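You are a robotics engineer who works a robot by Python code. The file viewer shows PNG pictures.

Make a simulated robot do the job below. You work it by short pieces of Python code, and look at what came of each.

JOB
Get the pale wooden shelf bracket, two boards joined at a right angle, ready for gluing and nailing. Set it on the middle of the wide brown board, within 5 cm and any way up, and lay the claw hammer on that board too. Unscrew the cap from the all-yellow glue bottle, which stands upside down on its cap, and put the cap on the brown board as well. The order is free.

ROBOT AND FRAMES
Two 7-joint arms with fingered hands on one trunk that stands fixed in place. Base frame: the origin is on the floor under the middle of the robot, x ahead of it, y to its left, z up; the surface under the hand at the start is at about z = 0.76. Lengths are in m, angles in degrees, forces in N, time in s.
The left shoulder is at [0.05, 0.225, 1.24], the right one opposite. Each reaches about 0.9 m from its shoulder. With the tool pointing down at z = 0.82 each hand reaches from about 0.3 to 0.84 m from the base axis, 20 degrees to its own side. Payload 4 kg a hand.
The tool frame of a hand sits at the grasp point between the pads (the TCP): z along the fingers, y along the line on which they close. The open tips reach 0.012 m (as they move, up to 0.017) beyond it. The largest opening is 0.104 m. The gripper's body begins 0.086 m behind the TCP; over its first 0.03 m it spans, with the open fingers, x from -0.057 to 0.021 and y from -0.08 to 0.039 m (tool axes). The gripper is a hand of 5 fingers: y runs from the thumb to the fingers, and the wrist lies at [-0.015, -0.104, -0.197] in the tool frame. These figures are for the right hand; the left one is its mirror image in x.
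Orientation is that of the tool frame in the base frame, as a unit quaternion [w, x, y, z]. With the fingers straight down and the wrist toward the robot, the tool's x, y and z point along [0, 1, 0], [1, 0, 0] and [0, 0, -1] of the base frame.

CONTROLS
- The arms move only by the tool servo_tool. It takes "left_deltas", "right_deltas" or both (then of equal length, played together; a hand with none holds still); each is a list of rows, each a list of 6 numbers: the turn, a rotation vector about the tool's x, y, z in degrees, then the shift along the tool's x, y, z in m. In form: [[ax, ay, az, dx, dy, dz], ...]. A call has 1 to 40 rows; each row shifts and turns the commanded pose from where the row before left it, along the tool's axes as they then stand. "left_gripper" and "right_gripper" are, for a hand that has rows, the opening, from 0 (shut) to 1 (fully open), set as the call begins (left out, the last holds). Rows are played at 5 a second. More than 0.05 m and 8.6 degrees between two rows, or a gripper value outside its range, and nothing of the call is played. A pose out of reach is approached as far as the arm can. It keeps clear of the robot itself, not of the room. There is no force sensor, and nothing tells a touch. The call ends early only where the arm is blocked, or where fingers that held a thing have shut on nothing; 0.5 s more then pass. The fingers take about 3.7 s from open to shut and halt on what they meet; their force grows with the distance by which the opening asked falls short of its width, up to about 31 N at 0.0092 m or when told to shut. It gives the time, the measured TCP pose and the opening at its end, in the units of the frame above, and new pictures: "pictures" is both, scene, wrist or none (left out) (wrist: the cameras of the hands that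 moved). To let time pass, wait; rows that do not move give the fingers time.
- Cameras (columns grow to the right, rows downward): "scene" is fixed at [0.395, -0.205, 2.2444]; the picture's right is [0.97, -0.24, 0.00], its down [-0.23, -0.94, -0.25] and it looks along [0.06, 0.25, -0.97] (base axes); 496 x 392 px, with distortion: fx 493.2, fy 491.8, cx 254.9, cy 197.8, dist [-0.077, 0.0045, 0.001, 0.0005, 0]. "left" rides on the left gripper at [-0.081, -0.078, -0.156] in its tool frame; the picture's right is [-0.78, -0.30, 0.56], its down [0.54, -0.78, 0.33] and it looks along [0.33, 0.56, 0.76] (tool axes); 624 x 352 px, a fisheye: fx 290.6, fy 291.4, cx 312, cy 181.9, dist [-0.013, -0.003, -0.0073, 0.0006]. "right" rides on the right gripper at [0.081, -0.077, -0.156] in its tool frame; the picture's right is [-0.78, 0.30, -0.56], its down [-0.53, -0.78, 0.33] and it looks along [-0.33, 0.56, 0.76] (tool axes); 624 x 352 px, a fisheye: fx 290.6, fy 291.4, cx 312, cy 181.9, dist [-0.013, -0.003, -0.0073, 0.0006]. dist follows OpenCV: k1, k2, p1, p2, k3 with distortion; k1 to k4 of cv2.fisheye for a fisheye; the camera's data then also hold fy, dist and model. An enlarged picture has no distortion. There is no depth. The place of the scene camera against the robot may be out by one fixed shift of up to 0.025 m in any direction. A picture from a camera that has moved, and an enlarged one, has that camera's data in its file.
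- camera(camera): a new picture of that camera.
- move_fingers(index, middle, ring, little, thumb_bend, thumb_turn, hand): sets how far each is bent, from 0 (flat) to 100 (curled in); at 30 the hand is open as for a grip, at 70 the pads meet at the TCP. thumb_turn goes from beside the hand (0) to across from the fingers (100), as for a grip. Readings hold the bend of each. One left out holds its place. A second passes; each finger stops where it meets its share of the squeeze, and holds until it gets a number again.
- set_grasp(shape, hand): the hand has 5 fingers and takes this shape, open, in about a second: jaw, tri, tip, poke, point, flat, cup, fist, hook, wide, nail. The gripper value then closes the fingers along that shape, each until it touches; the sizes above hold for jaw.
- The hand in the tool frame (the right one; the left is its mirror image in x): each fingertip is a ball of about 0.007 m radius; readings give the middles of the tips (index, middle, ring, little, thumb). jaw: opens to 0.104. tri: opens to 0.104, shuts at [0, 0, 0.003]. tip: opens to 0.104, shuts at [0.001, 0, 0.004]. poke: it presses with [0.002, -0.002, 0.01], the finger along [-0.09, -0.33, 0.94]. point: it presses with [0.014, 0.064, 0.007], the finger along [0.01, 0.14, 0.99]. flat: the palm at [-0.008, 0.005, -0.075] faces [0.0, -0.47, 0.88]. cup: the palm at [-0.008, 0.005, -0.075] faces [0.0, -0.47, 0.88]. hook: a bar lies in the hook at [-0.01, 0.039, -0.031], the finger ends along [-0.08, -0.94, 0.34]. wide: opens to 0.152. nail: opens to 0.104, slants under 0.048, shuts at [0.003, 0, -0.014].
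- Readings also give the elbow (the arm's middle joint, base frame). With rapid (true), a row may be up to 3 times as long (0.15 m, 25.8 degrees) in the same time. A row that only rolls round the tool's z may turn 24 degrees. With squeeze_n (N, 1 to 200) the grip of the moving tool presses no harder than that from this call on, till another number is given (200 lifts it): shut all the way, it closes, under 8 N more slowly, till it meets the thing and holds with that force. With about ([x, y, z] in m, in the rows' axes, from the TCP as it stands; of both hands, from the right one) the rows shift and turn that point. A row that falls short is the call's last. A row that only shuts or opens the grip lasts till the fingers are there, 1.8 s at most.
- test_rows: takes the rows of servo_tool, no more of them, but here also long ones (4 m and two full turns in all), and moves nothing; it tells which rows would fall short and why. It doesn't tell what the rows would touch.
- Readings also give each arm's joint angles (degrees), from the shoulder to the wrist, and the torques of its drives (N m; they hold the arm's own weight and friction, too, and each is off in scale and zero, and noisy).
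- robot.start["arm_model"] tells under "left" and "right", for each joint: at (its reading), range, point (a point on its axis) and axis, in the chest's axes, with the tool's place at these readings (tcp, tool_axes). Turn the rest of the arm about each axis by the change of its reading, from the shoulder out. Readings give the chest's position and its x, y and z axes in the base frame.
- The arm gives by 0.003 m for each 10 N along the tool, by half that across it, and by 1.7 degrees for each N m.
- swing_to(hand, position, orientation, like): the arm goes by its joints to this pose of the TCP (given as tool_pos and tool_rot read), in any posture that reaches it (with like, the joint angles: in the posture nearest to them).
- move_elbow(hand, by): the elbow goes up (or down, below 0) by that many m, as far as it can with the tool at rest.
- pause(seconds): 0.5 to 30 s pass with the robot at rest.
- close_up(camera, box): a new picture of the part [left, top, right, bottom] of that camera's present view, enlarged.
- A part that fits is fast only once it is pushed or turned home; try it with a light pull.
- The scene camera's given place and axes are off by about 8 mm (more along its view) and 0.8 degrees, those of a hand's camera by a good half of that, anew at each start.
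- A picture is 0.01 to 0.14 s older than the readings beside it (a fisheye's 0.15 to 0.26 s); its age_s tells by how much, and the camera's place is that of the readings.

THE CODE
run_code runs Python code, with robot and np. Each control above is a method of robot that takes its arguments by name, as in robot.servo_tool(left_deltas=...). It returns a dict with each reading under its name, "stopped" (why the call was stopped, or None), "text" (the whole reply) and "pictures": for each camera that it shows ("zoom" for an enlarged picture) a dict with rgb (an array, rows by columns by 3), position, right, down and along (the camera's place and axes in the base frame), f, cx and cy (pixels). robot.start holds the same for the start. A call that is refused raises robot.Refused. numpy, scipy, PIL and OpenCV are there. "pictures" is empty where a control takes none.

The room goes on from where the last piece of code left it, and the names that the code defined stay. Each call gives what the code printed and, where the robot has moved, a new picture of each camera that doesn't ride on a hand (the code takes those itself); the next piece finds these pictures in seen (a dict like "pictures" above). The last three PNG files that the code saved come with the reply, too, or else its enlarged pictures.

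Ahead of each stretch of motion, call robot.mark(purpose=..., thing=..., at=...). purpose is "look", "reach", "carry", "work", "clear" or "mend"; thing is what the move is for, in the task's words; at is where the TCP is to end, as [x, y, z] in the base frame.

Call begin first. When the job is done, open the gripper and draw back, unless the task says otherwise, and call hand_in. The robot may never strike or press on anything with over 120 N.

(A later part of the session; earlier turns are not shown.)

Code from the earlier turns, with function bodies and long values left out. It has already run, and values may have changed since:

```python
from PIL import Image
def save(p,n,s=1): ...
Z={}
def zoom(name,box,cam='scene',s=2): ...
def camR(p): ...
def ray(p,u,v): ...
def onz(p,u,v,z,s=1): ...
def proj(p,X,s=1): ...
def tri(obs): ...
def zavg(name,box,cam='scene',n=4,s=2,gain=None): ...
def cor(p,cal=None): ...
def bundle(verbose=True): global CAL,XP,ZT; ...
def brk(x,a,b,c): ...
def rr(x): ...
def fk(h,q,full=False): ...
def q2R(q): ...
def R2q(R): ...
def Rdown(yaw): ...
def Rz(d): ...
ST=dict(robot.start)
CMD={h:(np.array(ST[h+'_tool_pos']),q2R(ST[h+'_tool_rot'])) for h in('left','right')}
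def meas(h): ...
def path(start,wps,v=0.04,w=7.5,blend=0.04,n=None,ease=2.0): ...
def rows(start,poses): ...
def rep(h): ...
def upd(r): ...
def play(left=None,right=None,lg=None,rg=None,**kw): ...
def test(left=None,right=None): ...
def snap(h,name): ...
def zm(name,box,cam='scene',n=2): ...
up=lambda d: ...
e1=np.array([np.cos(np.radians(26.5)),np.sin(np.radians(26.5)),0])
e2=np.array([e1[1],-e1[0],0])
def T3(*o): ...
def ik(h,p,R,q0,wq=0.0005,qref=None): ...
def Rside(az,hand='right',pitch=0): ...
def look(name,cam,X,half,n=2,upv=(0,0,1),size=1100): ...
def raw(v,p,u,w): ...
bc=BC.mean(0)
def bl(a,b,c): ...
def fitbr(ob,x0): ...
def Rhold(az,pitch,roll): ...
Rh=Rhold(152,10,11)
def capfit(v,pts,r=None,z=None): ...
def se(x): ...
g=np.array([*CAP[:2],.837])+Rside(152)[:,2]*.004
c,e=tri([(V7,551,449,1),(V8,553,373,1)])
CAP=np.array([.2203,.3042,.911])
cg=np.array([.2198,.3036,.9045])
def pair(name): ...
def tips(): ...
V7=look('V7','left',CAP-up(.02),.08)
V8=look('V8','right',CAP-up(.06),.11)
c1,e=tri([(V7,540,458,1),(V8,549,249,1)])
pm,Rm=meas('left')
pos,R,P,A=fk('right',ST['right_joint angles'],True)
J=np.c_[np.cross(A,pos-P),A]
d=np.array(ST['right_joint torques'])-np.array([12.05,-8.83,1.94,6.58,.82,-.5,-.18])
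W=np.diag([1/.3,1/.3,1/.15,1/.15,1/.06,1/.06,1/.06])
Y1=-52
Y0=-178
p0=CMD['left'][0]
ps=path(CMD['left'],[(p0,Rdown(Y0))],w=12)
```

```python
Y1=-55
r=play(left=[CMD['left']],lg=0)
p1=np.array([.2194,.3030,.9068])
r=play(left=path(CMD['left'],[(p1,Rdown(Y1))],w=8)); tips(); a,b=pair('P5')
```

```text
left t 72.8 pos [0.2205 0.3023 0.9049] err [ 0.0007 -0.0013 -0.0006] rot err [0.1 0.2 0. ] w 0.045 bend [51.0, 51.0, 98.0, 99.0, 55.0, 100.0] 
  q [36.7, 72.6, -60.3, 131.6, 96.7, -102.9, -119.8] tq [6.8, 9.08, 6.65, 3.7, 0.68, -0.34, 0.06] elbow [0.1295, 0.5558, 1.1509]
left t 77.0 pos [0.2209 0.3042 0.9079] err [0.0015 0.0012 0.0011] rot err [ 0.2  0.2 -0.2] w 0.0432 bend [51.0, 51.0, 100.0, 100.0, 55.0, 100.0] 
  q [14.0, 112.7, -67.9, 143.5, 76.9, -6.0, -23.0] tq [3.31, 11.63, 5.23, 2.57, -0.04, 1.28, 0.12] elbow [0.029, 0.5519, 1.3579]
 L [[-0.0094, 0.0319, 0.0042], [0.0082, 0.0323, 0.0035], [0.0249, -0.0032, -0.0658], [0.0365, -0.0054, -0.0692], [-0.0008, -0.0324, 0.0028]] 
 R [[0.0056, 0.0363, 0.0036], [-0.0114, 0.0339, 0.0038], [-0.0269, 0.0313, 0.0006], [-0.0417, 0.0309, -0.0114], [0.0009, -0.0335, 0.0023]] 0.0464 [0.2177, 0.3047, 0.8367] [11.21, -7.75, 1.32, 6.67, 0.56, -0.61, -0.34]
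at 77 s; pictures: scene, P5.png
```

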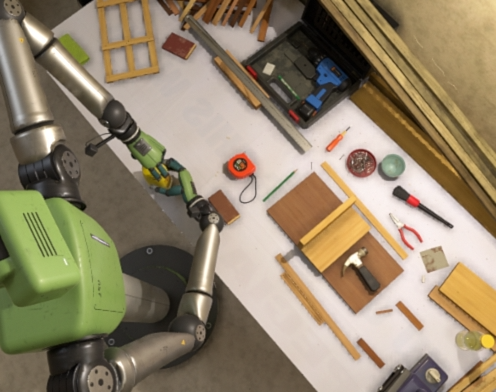

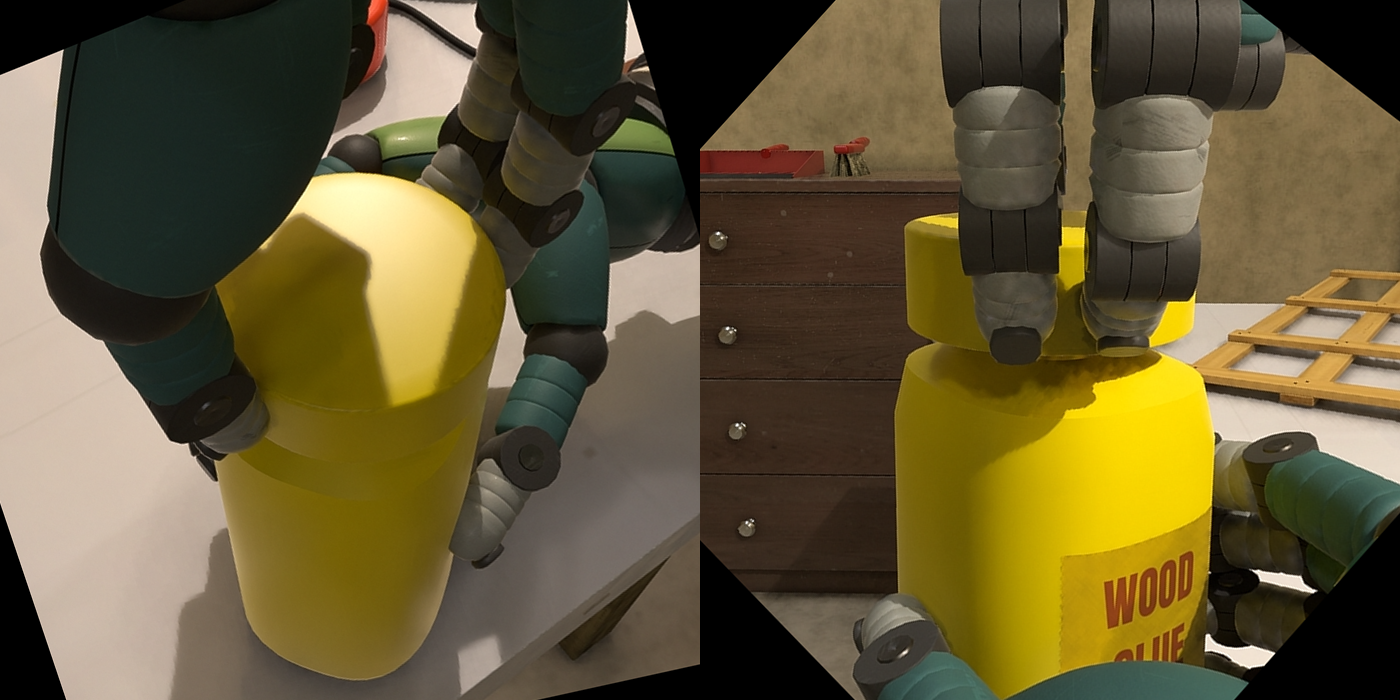

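```python
r=play(left=[CMD['left']],lg=.78)
p1=np.array([.2194,.3040,.9068])
r=play(left=path(CMD['left'],[(CMD['left'][0],Rdown(Y0))],w=12)); a,b=pair('P6')
r=play(left=[CMD['left']],lg=0)
p2=np.array([.2194,.3030,.9082])
r=play(left=path(CMD['left'],[(p2,Rdown(Y1))],w=8)); tips(); a,b=pair('P7')
r=play(left=path(CMD['left'],[(p2+up(.003)+np.array([0,0,0]),Rdown(Y1))],v=.002,ease=1)); tips(); a,b=pair('P8')
```

```text
left t 78.7 pos [0.2221 0.3044 0.9068] err [ 0.0027  0.0014 -0.    ] rot err [ 0.1  0.  -0.2] w 0.0805 bend [39.0, 39.0, 96.0, 97.0, 40.0, 98.0] 
  q [14.1, 112.6, -67.9, 143.4, 77.1, -5.9, -23.1] tq [1.95, 11.36, 4.49, 3.25, 0.04, 0.73, 0.09] elbow [0.029, 0.5519, 1.3579]
left t 81.8 pos [0.2216 0.3047 0.9069] err [0.0022 0.0017 0.0001] rot err [0.3 0.  0.1] w 0.0814 bend [39.0, 39.0, 95.0, 96.0, 39.0, 98.0] 
  q [37.5, 72.9, -60.8, 131.7, 96.8, -102.9, -119.6] tq [6.25, 8.3, 5.94, 2.79, 0.61, -0.28, 0.11] elbow [0.1325, 0.5544, 1.1497]
left t 83.9 pos [0.2202 0.3054 0.9054] err [ 0.0008  0.0024 -0.0014] rot err [ 0.3  0.  -0.1] w 0.0436 bend [51.0, 52.0, 99.0, 100.0, 55.0, 100.0] 
  q [37.5, 72.9, -60.8, 131.8, 96.9, -102.9, -119.6] tq [7.78, 8.97, 6.69, 2.99, 0.4, -0.36, 0.04] elbow [0.1325, 0.5544, 1.1497]
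left t 88.0 pos [0.2206 0.3038 0.9074] err [ 0.0012  0.0008 -0.0008] rot err [-0.   0.1  0. ] w 0.0421 bend [51.0, 52.0, 100.0, 100.0, 55.0, 100.0] 
  q [17.1, 112.6, -70.3, 143.6, 81.2, -6.8, -27.4] tq [2.58, 11.55, 4.69, 2.52, -0.09, 0.86, 0.02] elbow [0.0209, 0.5548, 1.3554]
 L [[-0.008, 0.0316, 0.0044], [0.0089, 0.0301, 0.004], [0.0247, -0.0049, -0.0653], [0.0365, -0.0067, -0.0705], [-0.0004, -0.0325, 0.0022]] 
 R [[0.0056, 0.0363, 0.0036], [-0.0114, 0.0339, 0.0038], [-0.0268, 0.0303, 0.0011], [-0.0417, 0.0309, -0.0114], [0.0007, -0.0338, 0.0026]] 0.0466 [0.2172, 0.3037, 0.8364] [11.79, -7.52, 1.2, 6.7, 0.51, -0.8, -0.32]
left t 88.8 pos [0.2201 0.3048 0.9115] err [0.0007 0.0018 0.0003] rot err [-0.   0.1  0. ] w 0.0421 bend [51.0, 51.0, 100.0, 100.0, 56.0, 100.0] 
  q [14.2, 113.8, -67.8, 143.8, 84.1, -5.6, -29.5] tq [1.92, 11.94, 4.46, 2.62, 0.12, 0.8, 0.03] elbow [0.0283, 0.5521, 1.365]
 L [[-0.008, 0.0316, 0.0044], [0.0089, 0.0301, 0.004], [0.0247, -0.0049, -0.0653], [0.0365, -0.0067, -0.0705], [0.0019, -0.0334, 0.0024]] 
 R [[0.0056, 0.0363, 0.0036], [-0.0114, 0.0339, 0.0038], [-0.0268, 0.0303, 0.0011], [-0.0417, 0.0309, -0.0114], [0.0003, -0.034, 0.0032]] 0.0467 [0.2167, 0.3036, 0.8364] [11.77, -7.3, 1.77, 6.5, 0.59, -0.25, -0.29]
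at 89 s; pictures: scene, P6.png, P7.png, P8.png
```

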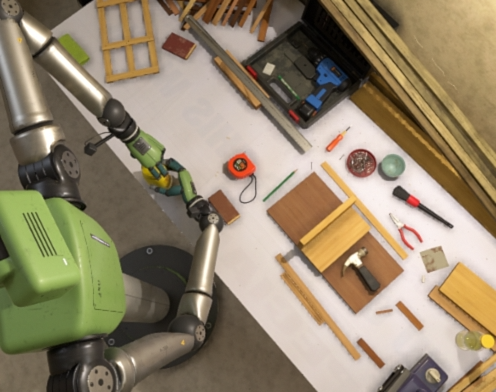

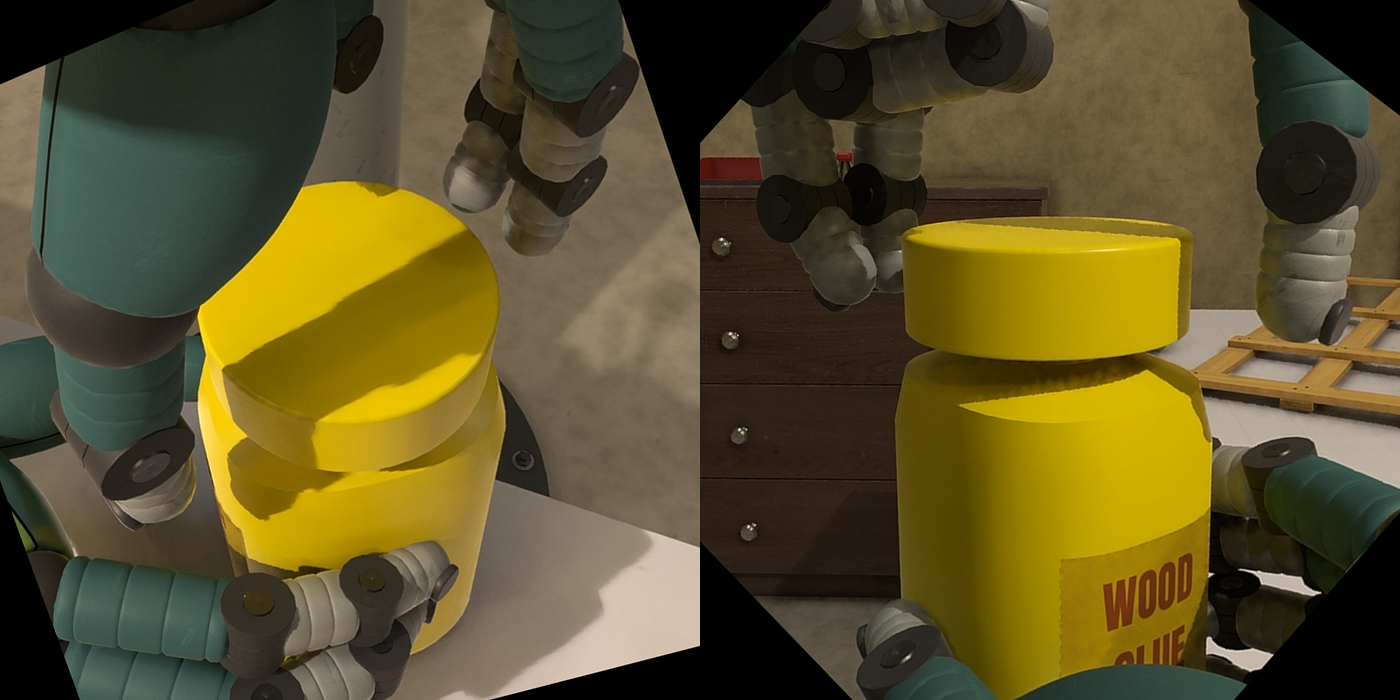

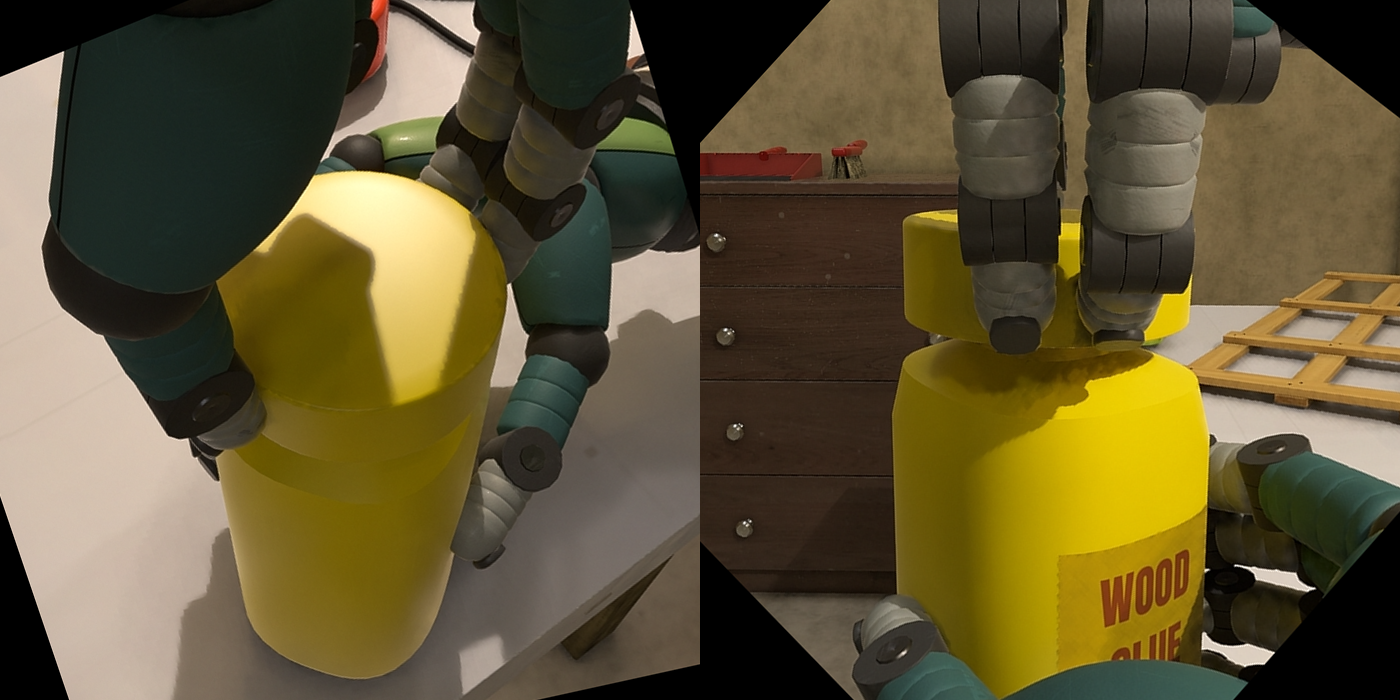

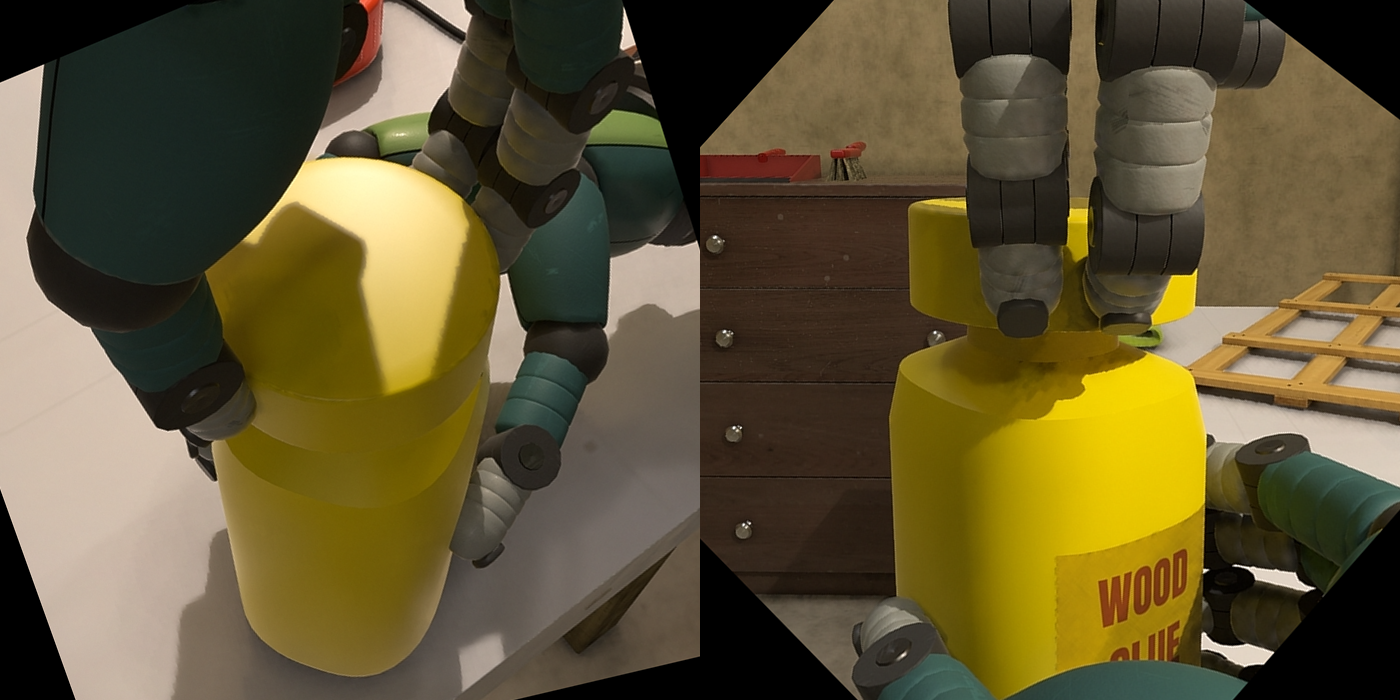

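```python
cp=bc-e2*.132-e1*.015; cp[2]=.785; print(cp)
p3=CMD['left'][0]
test(left=[(p3+up(d),Rdown(Y1)) for d in (.005,.01,.015,.02,.025,.03,.04)])
test(left=[(p3+up(d),Rdown(Y1-d*300)) for d in (.005,.01,.015,.02,.025,.03,.04)])
for yy in (-55,-30,0,26):
    test(left=[(p3+up(.03),Rdown(Y1-9)),(np.array([.36,.29,.96]),Rdown(Y1)),(cp+up(.11)-e2*.02,Rdown(yy)),(cp,Rdown(yy))])
```

```text
[0.6234 0.1053 0.785 ]
left hand would fall short: row 2, 4, 6, 7 (row 2: joint 4 at its end (1 is at the shoulder); short by 0.006 m and 0.0 degrees; no clear posture reaches the last pose from here; it does with the tool turned by [-12.0, -9.0, 0.0] degrees about the base axes)
left fingertips at the last pose, as now bent (base frame): [[0.232, 0.274, 0.948], [0.246, 0.284, 0.948], [0.239, 0.322, 1.017], [0.248, 0.33, 1.022], [0.203, 0.332, 0.949]]
every row is in reach
left fingertips at the last pose, as now bent (base frame): [[0.226, 0.272, 0.948], [0.241, 0.279, 0.948], [0.242, 0.318, 1.017], [0.253, 0.324, 1.022], [0.209, 0.335, 0.949]]
every row is in reach
left fingertips at the last pose, as now bent (base frame): [[0.636, 0.077, 0.781], [0.65, 0.087, 0.781], [0.643, 0.125, 0.85], [0.652, 0.133, 0.855], [0.607, 0.134, 0.782]]
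every row is in reach
left fingertips at the last pose, as now bent (base frame): [[0.648, 0.085, 0.781], [0.656, 0.099, 0.781], [0.633, 0.131, 0.85], [0.638, 0.142, 0.855], [0.597, 0.124, 0.782]]
every row is in reach
left fingertips at the last pose, as now bent (base frame): [[0.656, 0.099, 0.781], [0.656, 0.116, 0.781], [0.62, 0.132, 0.85], [0.619, 0.144, 0.855], [0.592, 0.108, 0.782]]
every row is in reach
left fingertips at the last pose, as now bent (base frame): [[0.656, 0.113, 0.781], [0.649, 0.129, 0.781], [0.61, 0.127, 0.85], [0.603, 0.137, 0.855], [0.595, 0.093, 0.782]]
at 89 s; pictures: scene
```

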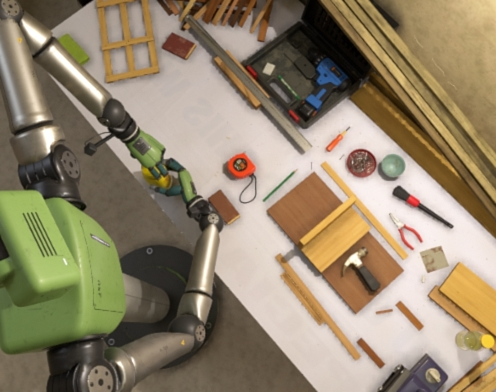

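```python
robot.mark(purpose='carry',thing='cap of the glue bottle',at=cp.tolist())
r=play(left=path(CMD['left'],[(p3+up(.04),Rdown(Y1-12))],v=.011)); tips()
V7=look('V7','left',CAP+up(.02),.07); V8=look('V8','right',CAP+up(.01),.08)
```

```text
left t 90.3 pos [0.2204 0.3039 0.9513] err [0.001  0.0009 0.0001] rot err [-0.1 -0.   0.1] w 0.0421 bend [51.0, 51.0, 100.0, 100.0, 55.0, 100.0] 
  q [30.1, 116.5, -70.1, 143.9, 119.8, -23.5, -67.6] tq [1.63, 10.85, 4.87, 1.42, 0.34, 0.25, 0.03] elbow [-0.0144, 0.549, 1.3681]
 L [[-0.008, 0.0316, 0.0044], [0.0089, 0.0301, 0.004], [0.0247, -0.0049, -0.0653], [0.0365, -0.0067, -0.0705], [0.0019, -0.0334, 0.0024]] 
 R [[0.0056, 0.0363, 0.0036], [-0.0114, 0.0339, 0.0038], [-0.0268, 0.0303, 0.0011], [-0.0417, 0.0309, -0.0114], [0.0003, -0.034, 0.0032]] 0.0467 [0.2169, 0.3036, 0.8364] [11.82, -7.55, 1.9, 6.28, 0.52, -0.29, -0.27]
at 90 s; pictures: scene, V7.png, V8.png
```

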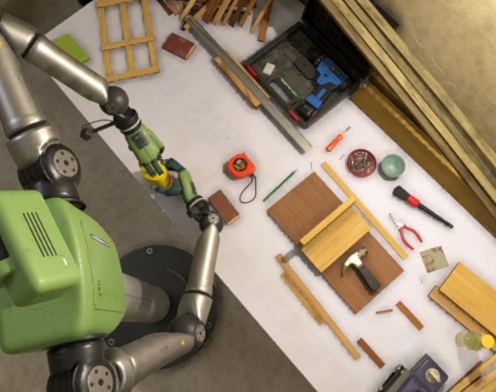

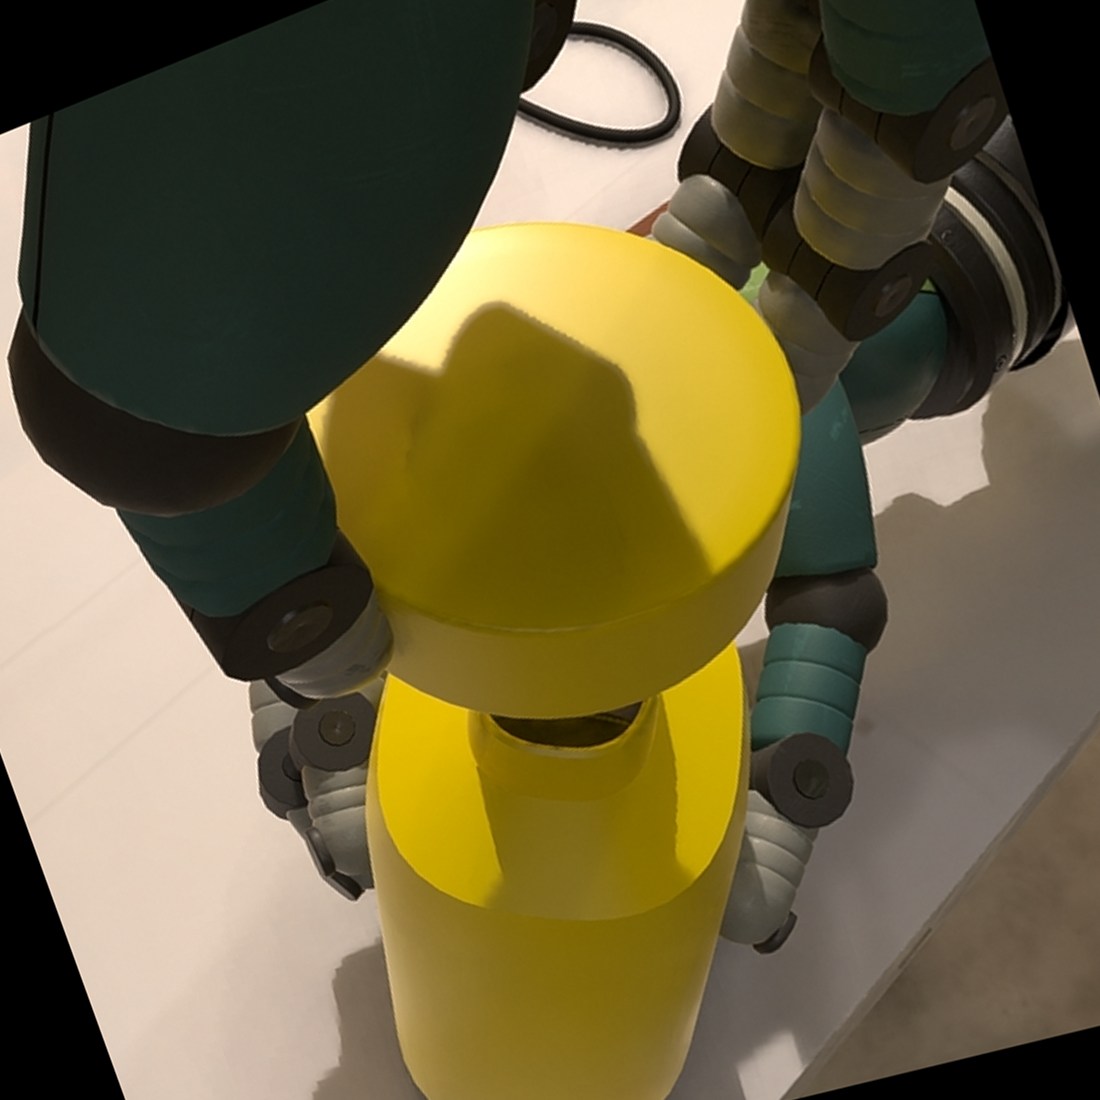

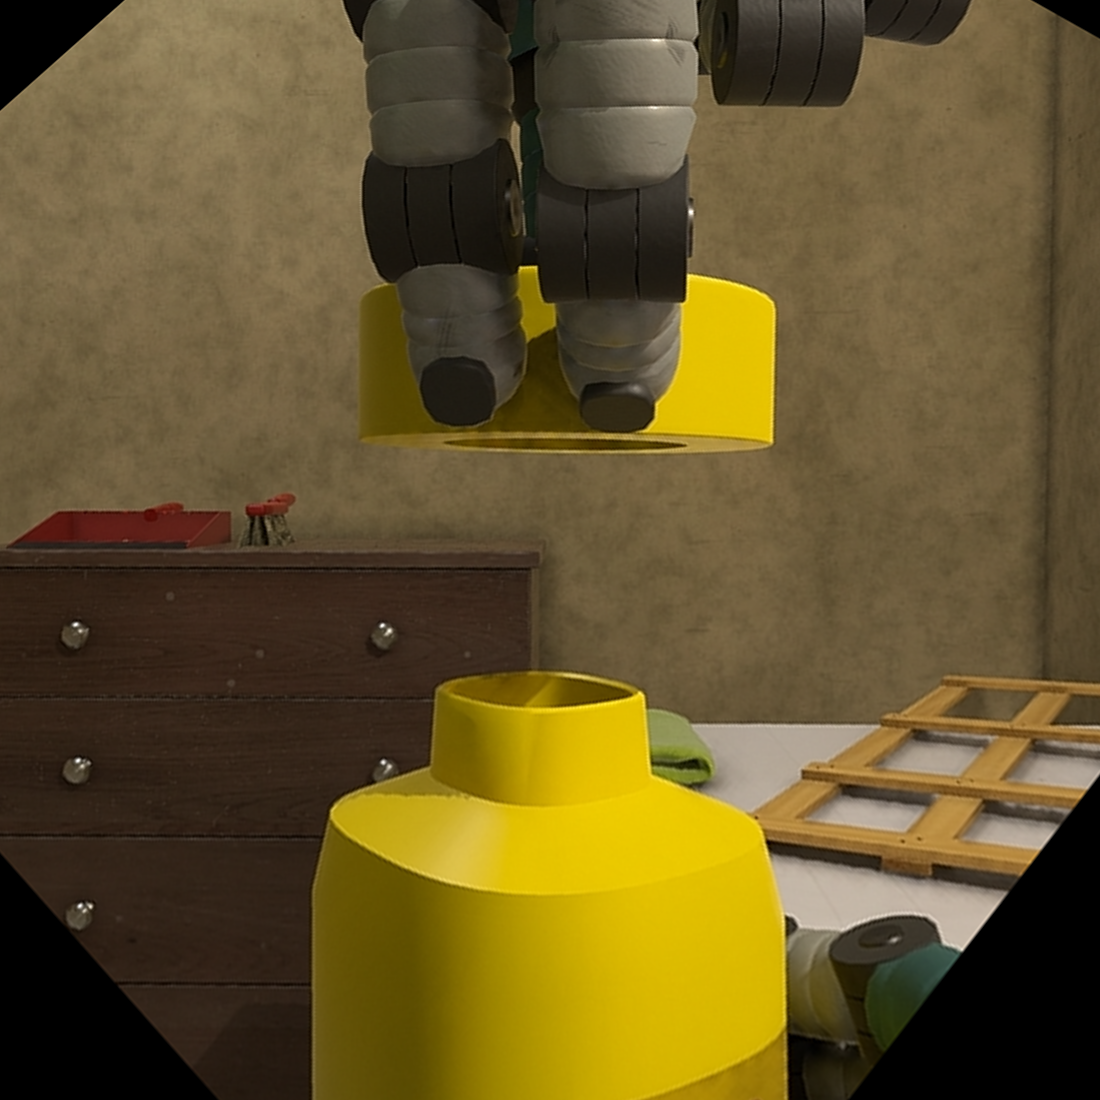

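```python
cp=bc-e2*.134-e1*.012; cp[2]=.785; Rc=Rdown(10)
robot.mark(purpose='carry',thing='cap of the glue bottle',at=cp.tolist())
ps=path(CMD['left'],[(np.array([.36,.29,.965]),Rdown(-52)),(cp+up(.085)-e2*.015,Rc),(cp,Rc)],v=.03,blend=.03,ease=3.5); test(left=ps)
r=play(left=ps); tips()
V7=look('V7','left',cp,.09); z=zm('S9z',[250,160,420,325]); R9=snap('right','R9')
```

```text
every row is in reach
left fingertips at the last pose, as now bent (base frame): [[0.659, 0.108, 0.781], [0.656, 0.124, 0.781], [0.618, 0.134, 0.85], [0.614, 0.145, 0.855], [0.594, 0.105, 0.782]]
left t 95.1 pos [0.6274 0.1094 0.7851] err [0.0022 0.001  0.0001] rot err [-0.   0.2 -0.2] w 0.042 bend [51.0, 52.0, 100.0, 100.0, 55.0, 100.0] 
  q [37.6, 17.7, -50.5, 78.9, 8.9, -70.8, 55.8] tq [16.38, 0.84, 6.18, 7.45, -0.64, 0.41, 0.07] elbow [0.267, 0.3157, 0.9804]
 L [[-0.008, 0.0316, 0.0044], [0.0089, 0.0301, 0.004], [0.0247, -0.0049, -0.0653], [0.0365, -0.0067, -0.0705], [-0.0002, -0.0331, 0.0026]] 
 R [[0.0069, 0.0362, 0.0041], [-0.0114, 0.0339, 0.0038], [-0.0278, 0.0306, -0.0001], [-0.0417, 0.0309, -0.0114], [0.0003, -0.034, 0.0032]] 0.0467 [0.2169, 0.3036, 0.8364] [12.0, -7.93, 1.9, 6.3, 0.62, -0.26, -0.3]
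at 95 s; pictures: scene, V7.png, S9z.png, R9.png
```

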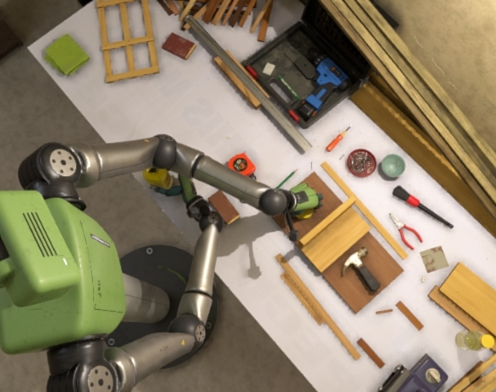

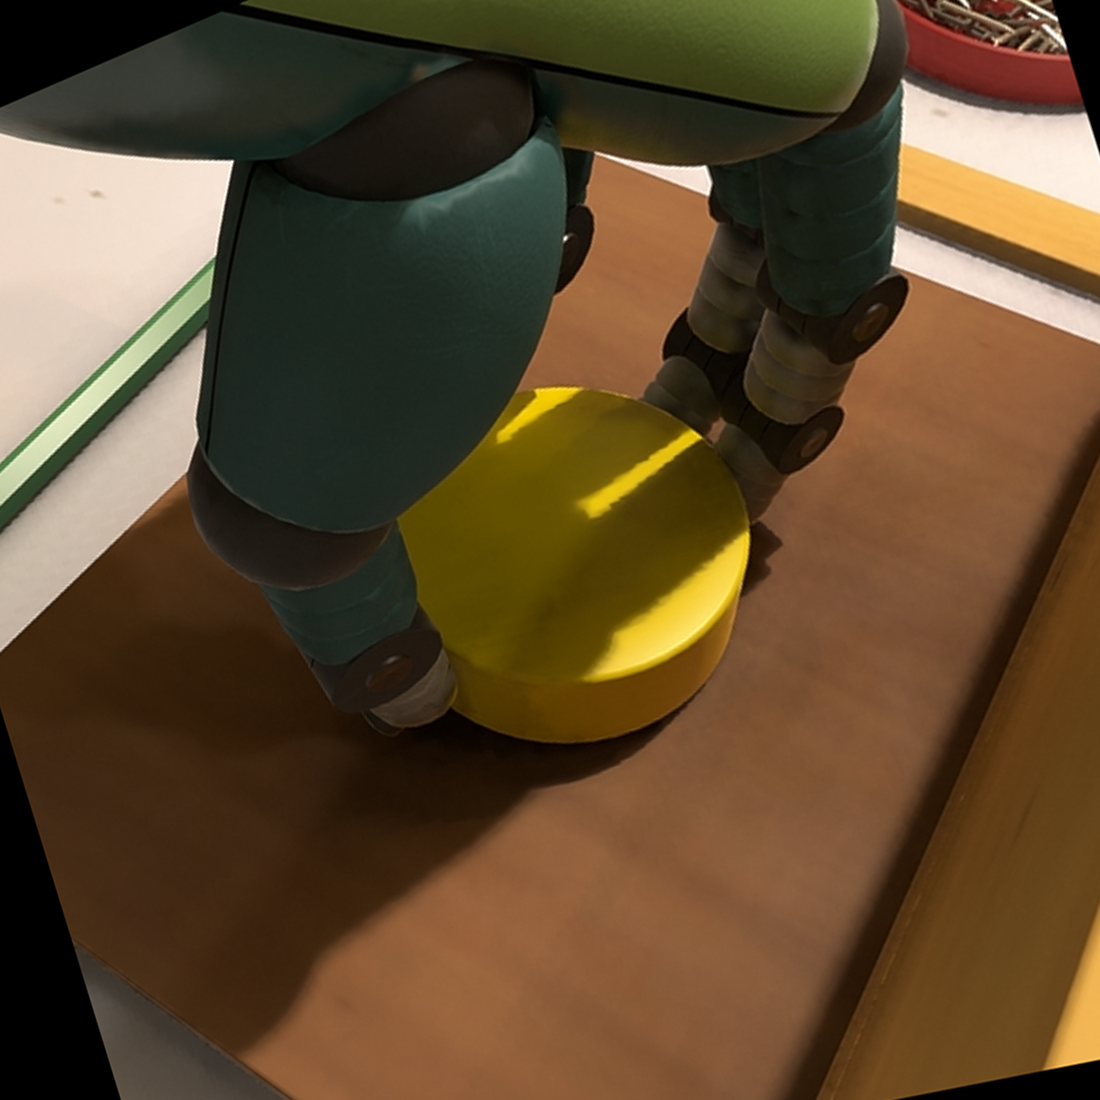

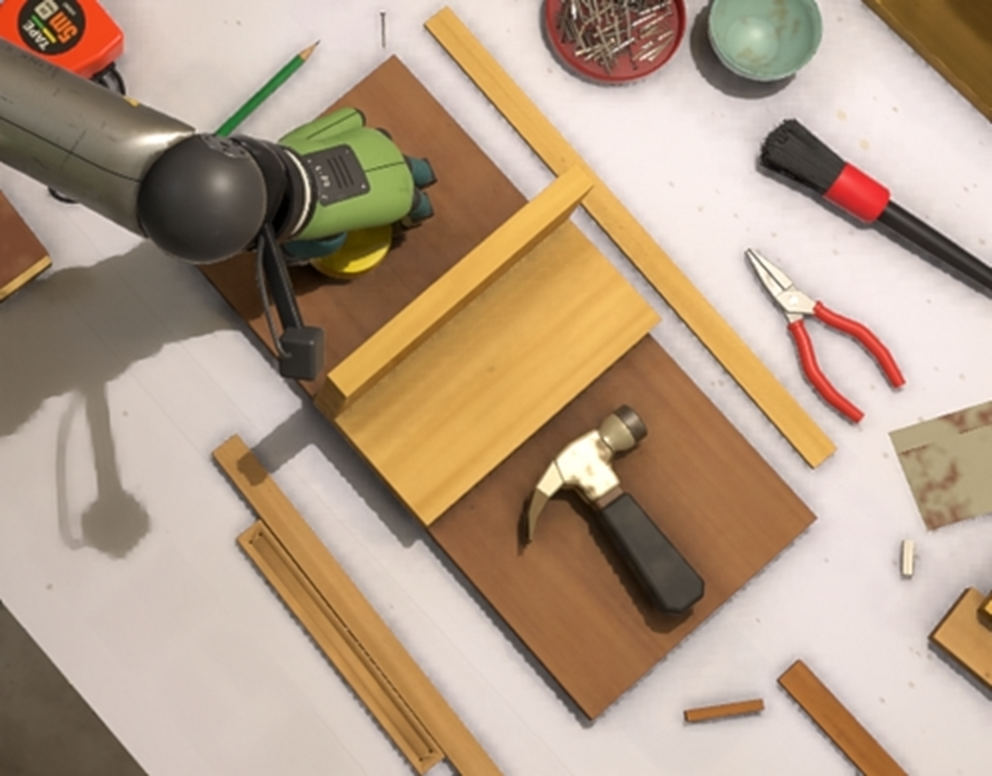

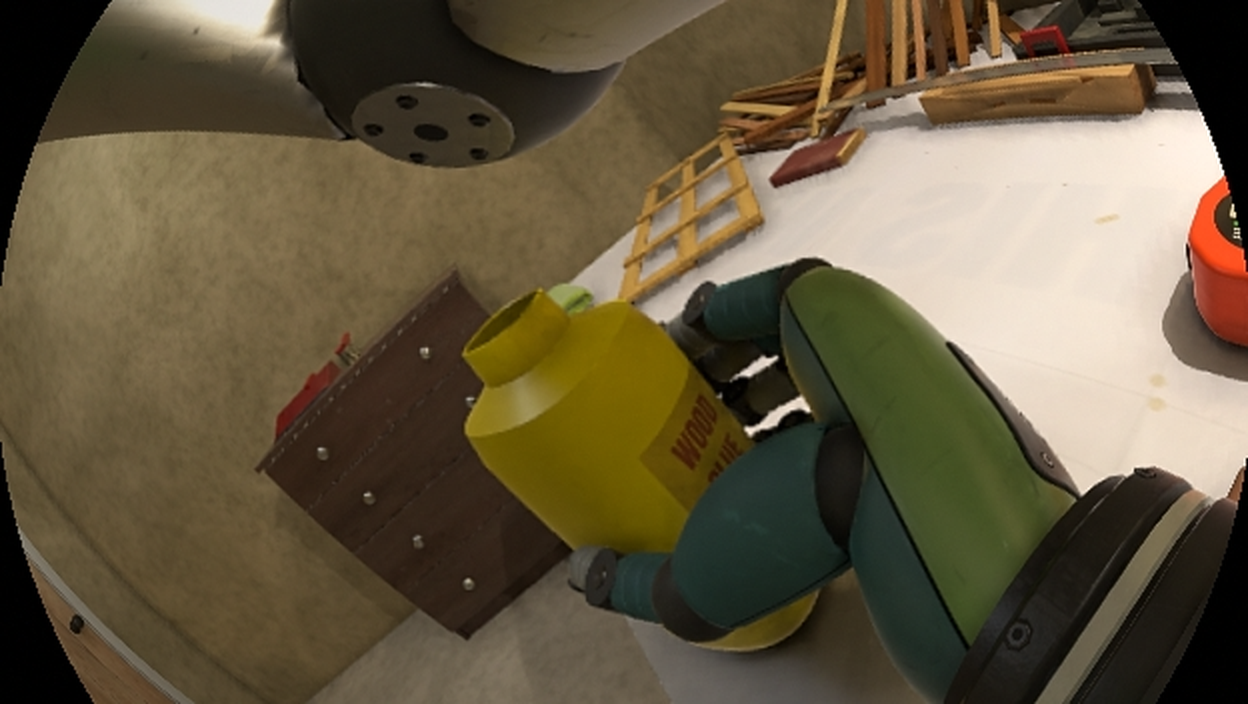

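```python
le=cp+np.array([-.005,.03,.18])
robot.mark(purpose='clear',thing='cap of the glue bottle',at=le.tolist())
r=play(left=[CMD['left']],lg=.85)
r=play(left=path(CMD['left'],[(cp+up(.06),Rc),(le,Rc)],v=.03,blend=.02),lg=1)
V8=look('V8','right',CAP-up(.06),.11)
```

```text
left t 96.8 pos [0.6275 0.1096 0.7856] err [0.0023 0.0012 0.0006] rot err [-0.   0.2 -0.2] w 0.09 bend [36.0, 36.0, 96.0, 97.0, 36.0, 98.0] 
  q [37.7, 17.7, -50.5, 79.0, 8.9, -70.8, 55.8] tq [15.82, 0.53, 6.09, 6.79, -0.57, 0.52, 0.07] elbow [0.267, 0.3157, 0.9804]
left t 99.1 pos [0.6205 0.1388 0.9652] err [0.0003 0.0004 0.0002] rot err [ 0.1  0.2 -0.2] w 0.0989 bend [30.0, 30.0, 95.0, 96.0, 34.0, 98.0] 
  q [48.2, 23.7, -43.7, 97.1, 20.8, -93.2, 50.4] tq [16.76, 1.23, 6.72, 5.35, -0.44, 0.64, 0.1] elbow [0.3013, 0.3546, 1.0297]
at 99 s; pictures: scene, V8.png
```

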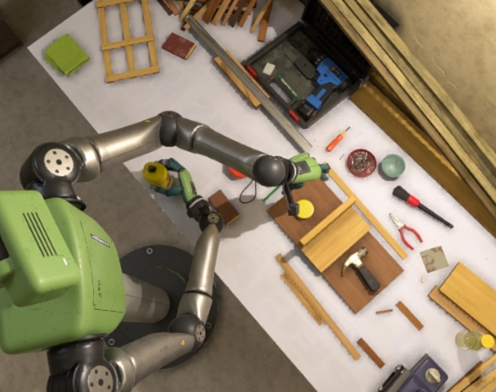

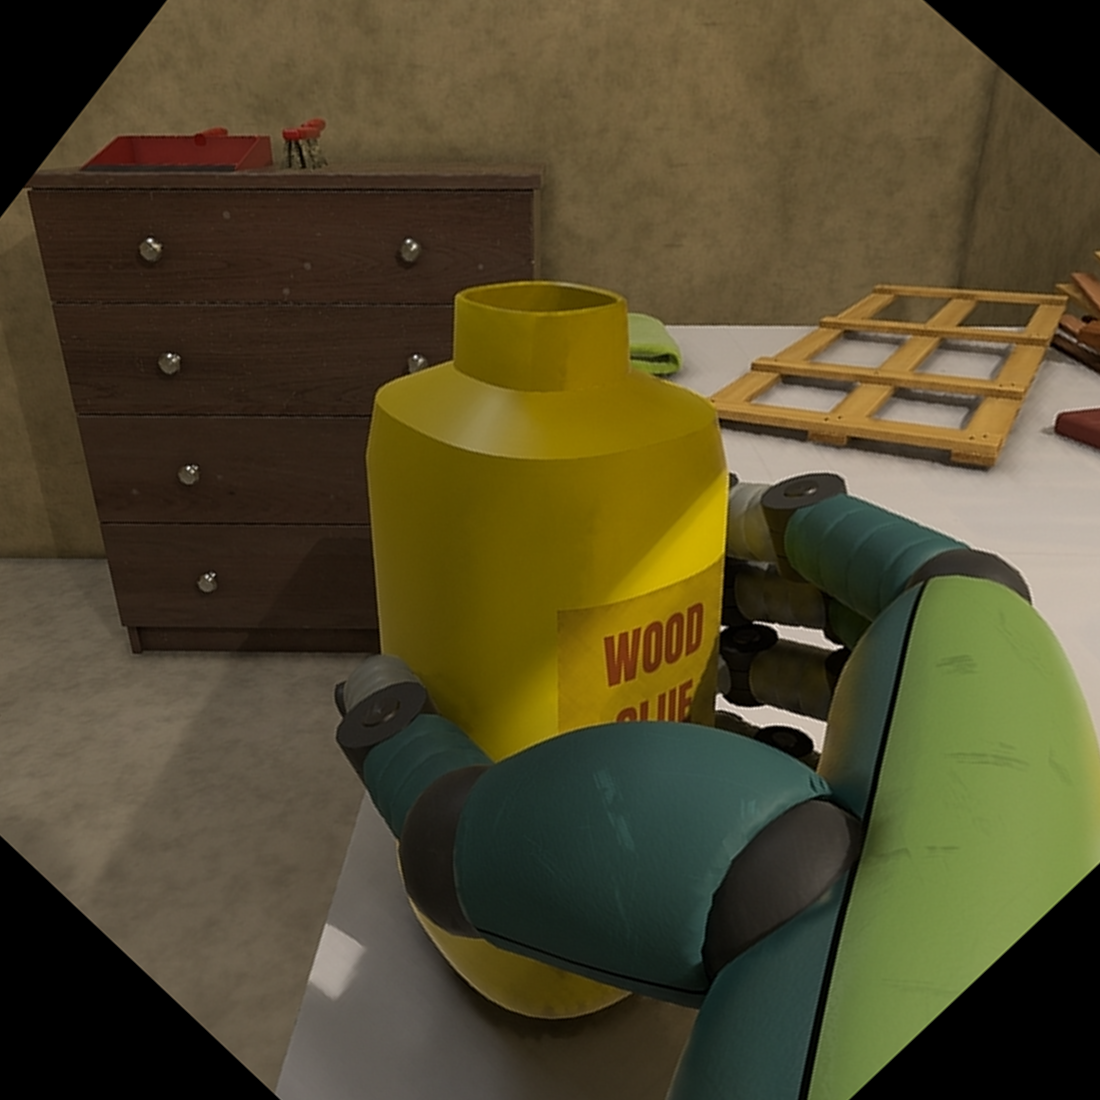

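```python
re=np.array([.38,.10,.90])
robot.mark(purpose='clear',thing='all-yellow glue bottle',at=re.tolist())
ps=path(CMD['right'],[(g-Rh[:,2]*.10+up(.012),Rh),(re,Rhold(135,10,5))],v=.03,blend=.025,ease=3); test(right=ps)
r=play(right=[CMD['right']],rg=1)
if ST['right_grip_width']>.095:
    r=play(right=ps)
V9=look('V9','right',CAP-up(.075),.11); z=zm('F1',[250,160,420,325]); z=zm('F2',[120,145,200,210])
```

```text
every row is in reach
right fingertips at the last pose, as now bent (base frame): [[0.402, 0.129, 0.909], [0.404, 0.126, 0.891], [0.408, 0.12, 0.875], [0.418, 0.111, 0.863], [0.355, 0.078, 0.896]]
right t 101.3 pos [0.2169 0.3036 0.8363] err [ 0.0011 -0.0013 -0.0007] rot err [ 0.2 -0.1  0.2] w 0.097 bend [30.0, 30.0, 30.0, 31.0, 35.0, 97.0] 
  q [30.2, -6.4, -79.3, 59.6, 132.3, -48.3, -34.9] tq [12.17, -8.14, 1.9, 7.27, 0.75, -0.35, -0.17] elbow [0.2249, -0.1681, 0.9453]
right t 104.5 pos [0.3828 0.0996 0.8997] err [ 0.0028 -0.0004 -0.0003] rot err [ 0.  -0.2 -0.1] w 0.097 bend [30.0, 30.0, 30.0, 31.0, 35.0, 97.0] 
  q [37.8, 27.0, -71.1, 84.9, 140.4, -43.1, -21.9] tq [14.52, 0.86, 3.81, 5.41, 0.64, -0.21, -0.2] elbow [0.2518, -0.3661, 0.9947]
at 106 s; pictures: scene, V9.png, F1.png, F2.png
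```

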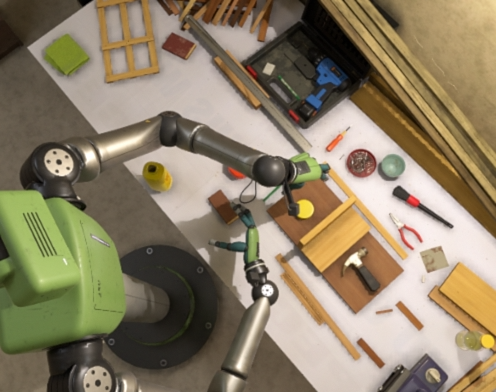

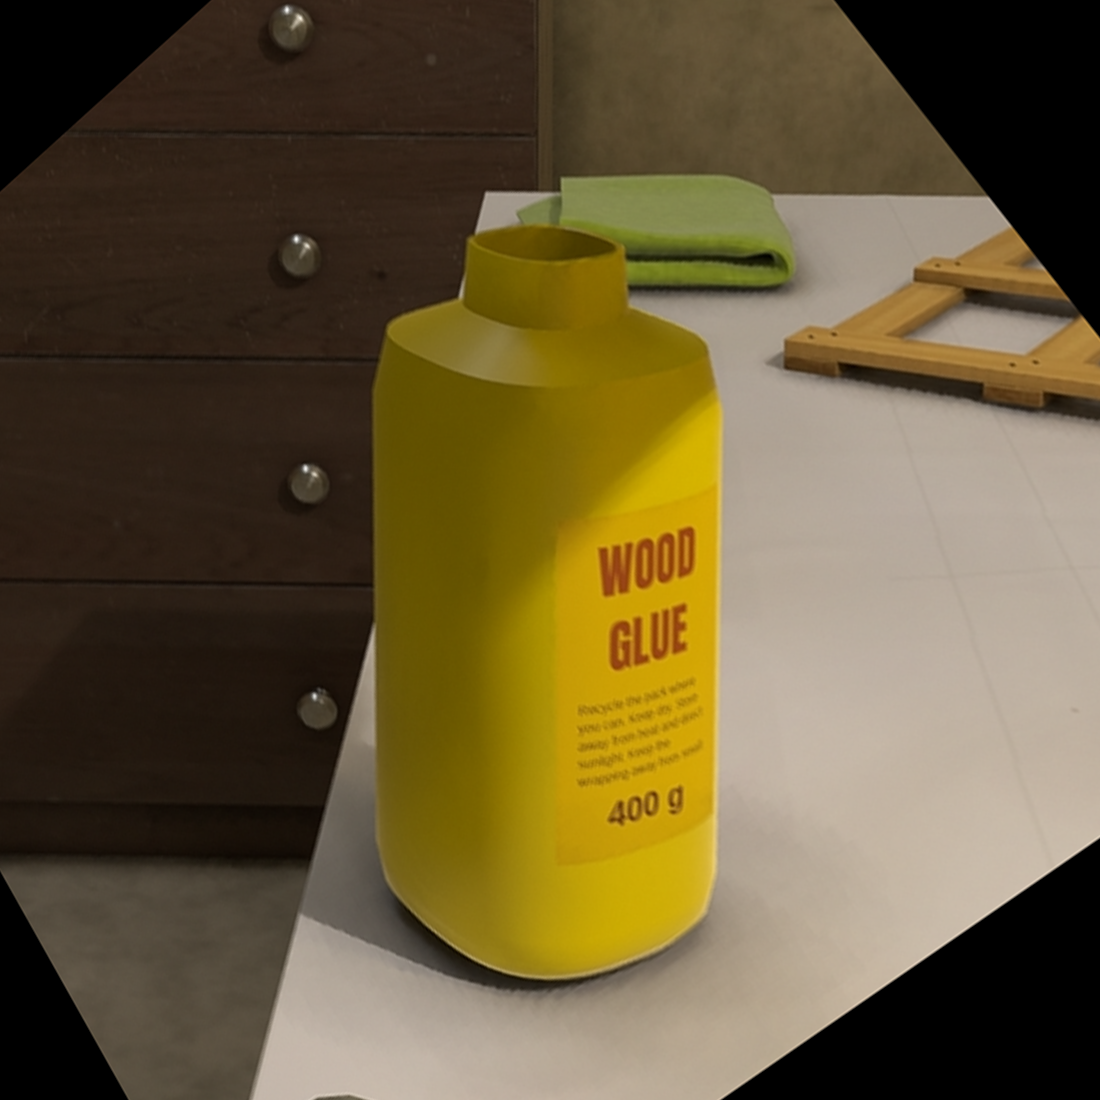

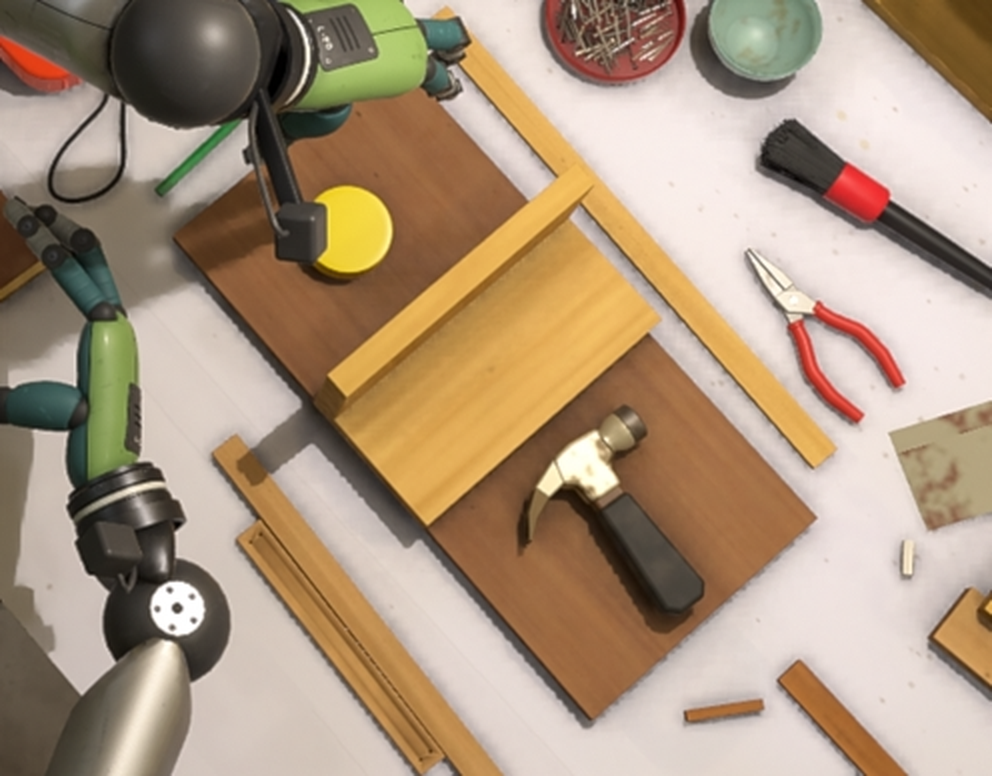

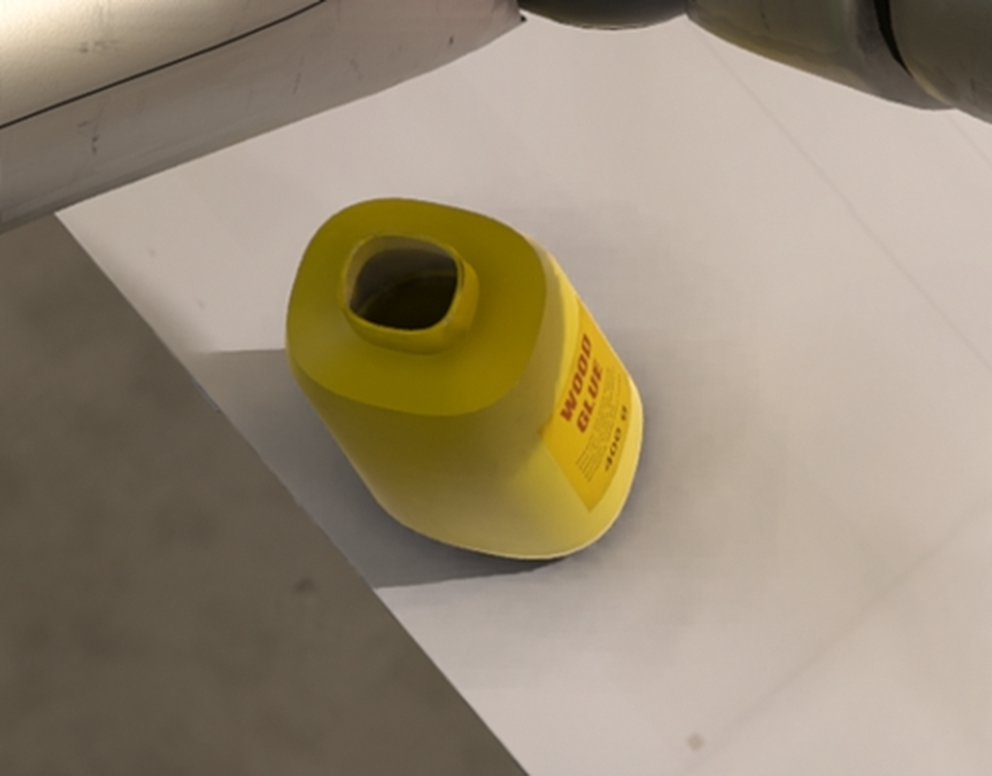

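```python
F=cor(Z['F1'])
a=onz(F,427,525,.789,2);b=onz(F,661,319,.789,2);c_=onz(F,328,375,.877,2);d=onz(F,577,164,.877,2)
m=(a+b+c_+d)/4; print('bracket centre off by',(m-bc)[:2],np.linalg.norm((m-bc)[:2]))
s0=np.asarray(robot.start['pictures']['scene']['rgb'],float); s1=np.asarray(robot.camera(camera='scene')['pictures']['scene']['rgb'],float)
Image.fromarray(np.clip(np.abs(s1-s0)*3,0,255).astype('uint8')).resize((992,784)).save('diff.png')
```

```text
bracket centre off by [-0.0001  0.0078] 0.007813751898680048
at 108 s; pictures: diff.png
```

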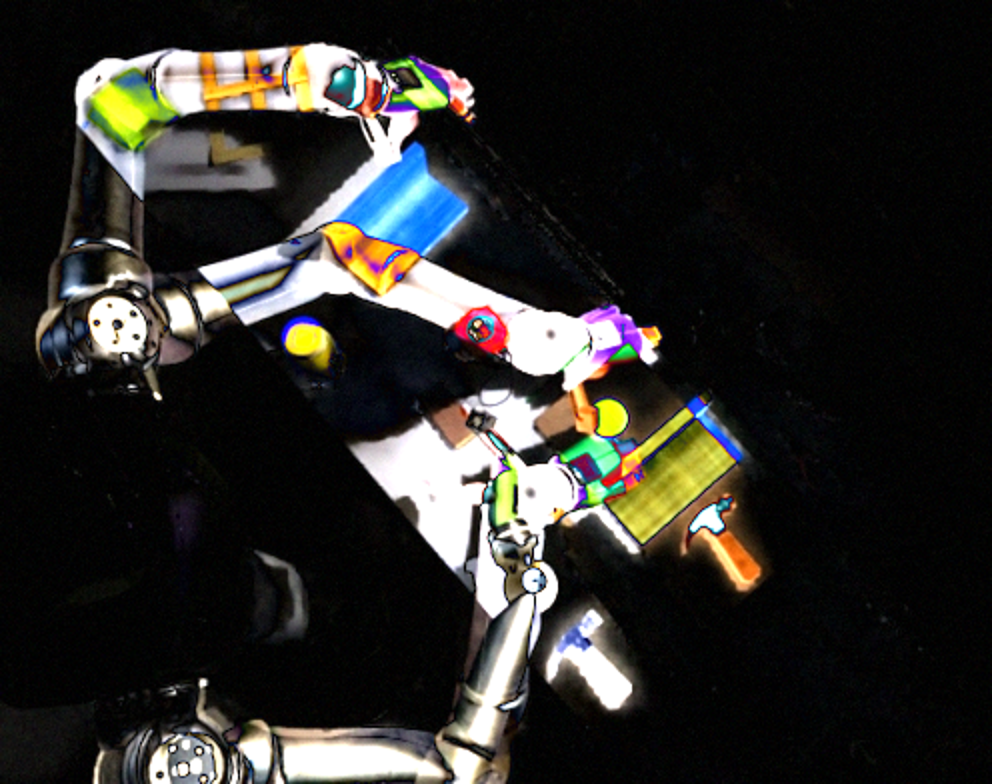

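Request:
hand_in()

```text
Handed in.
```

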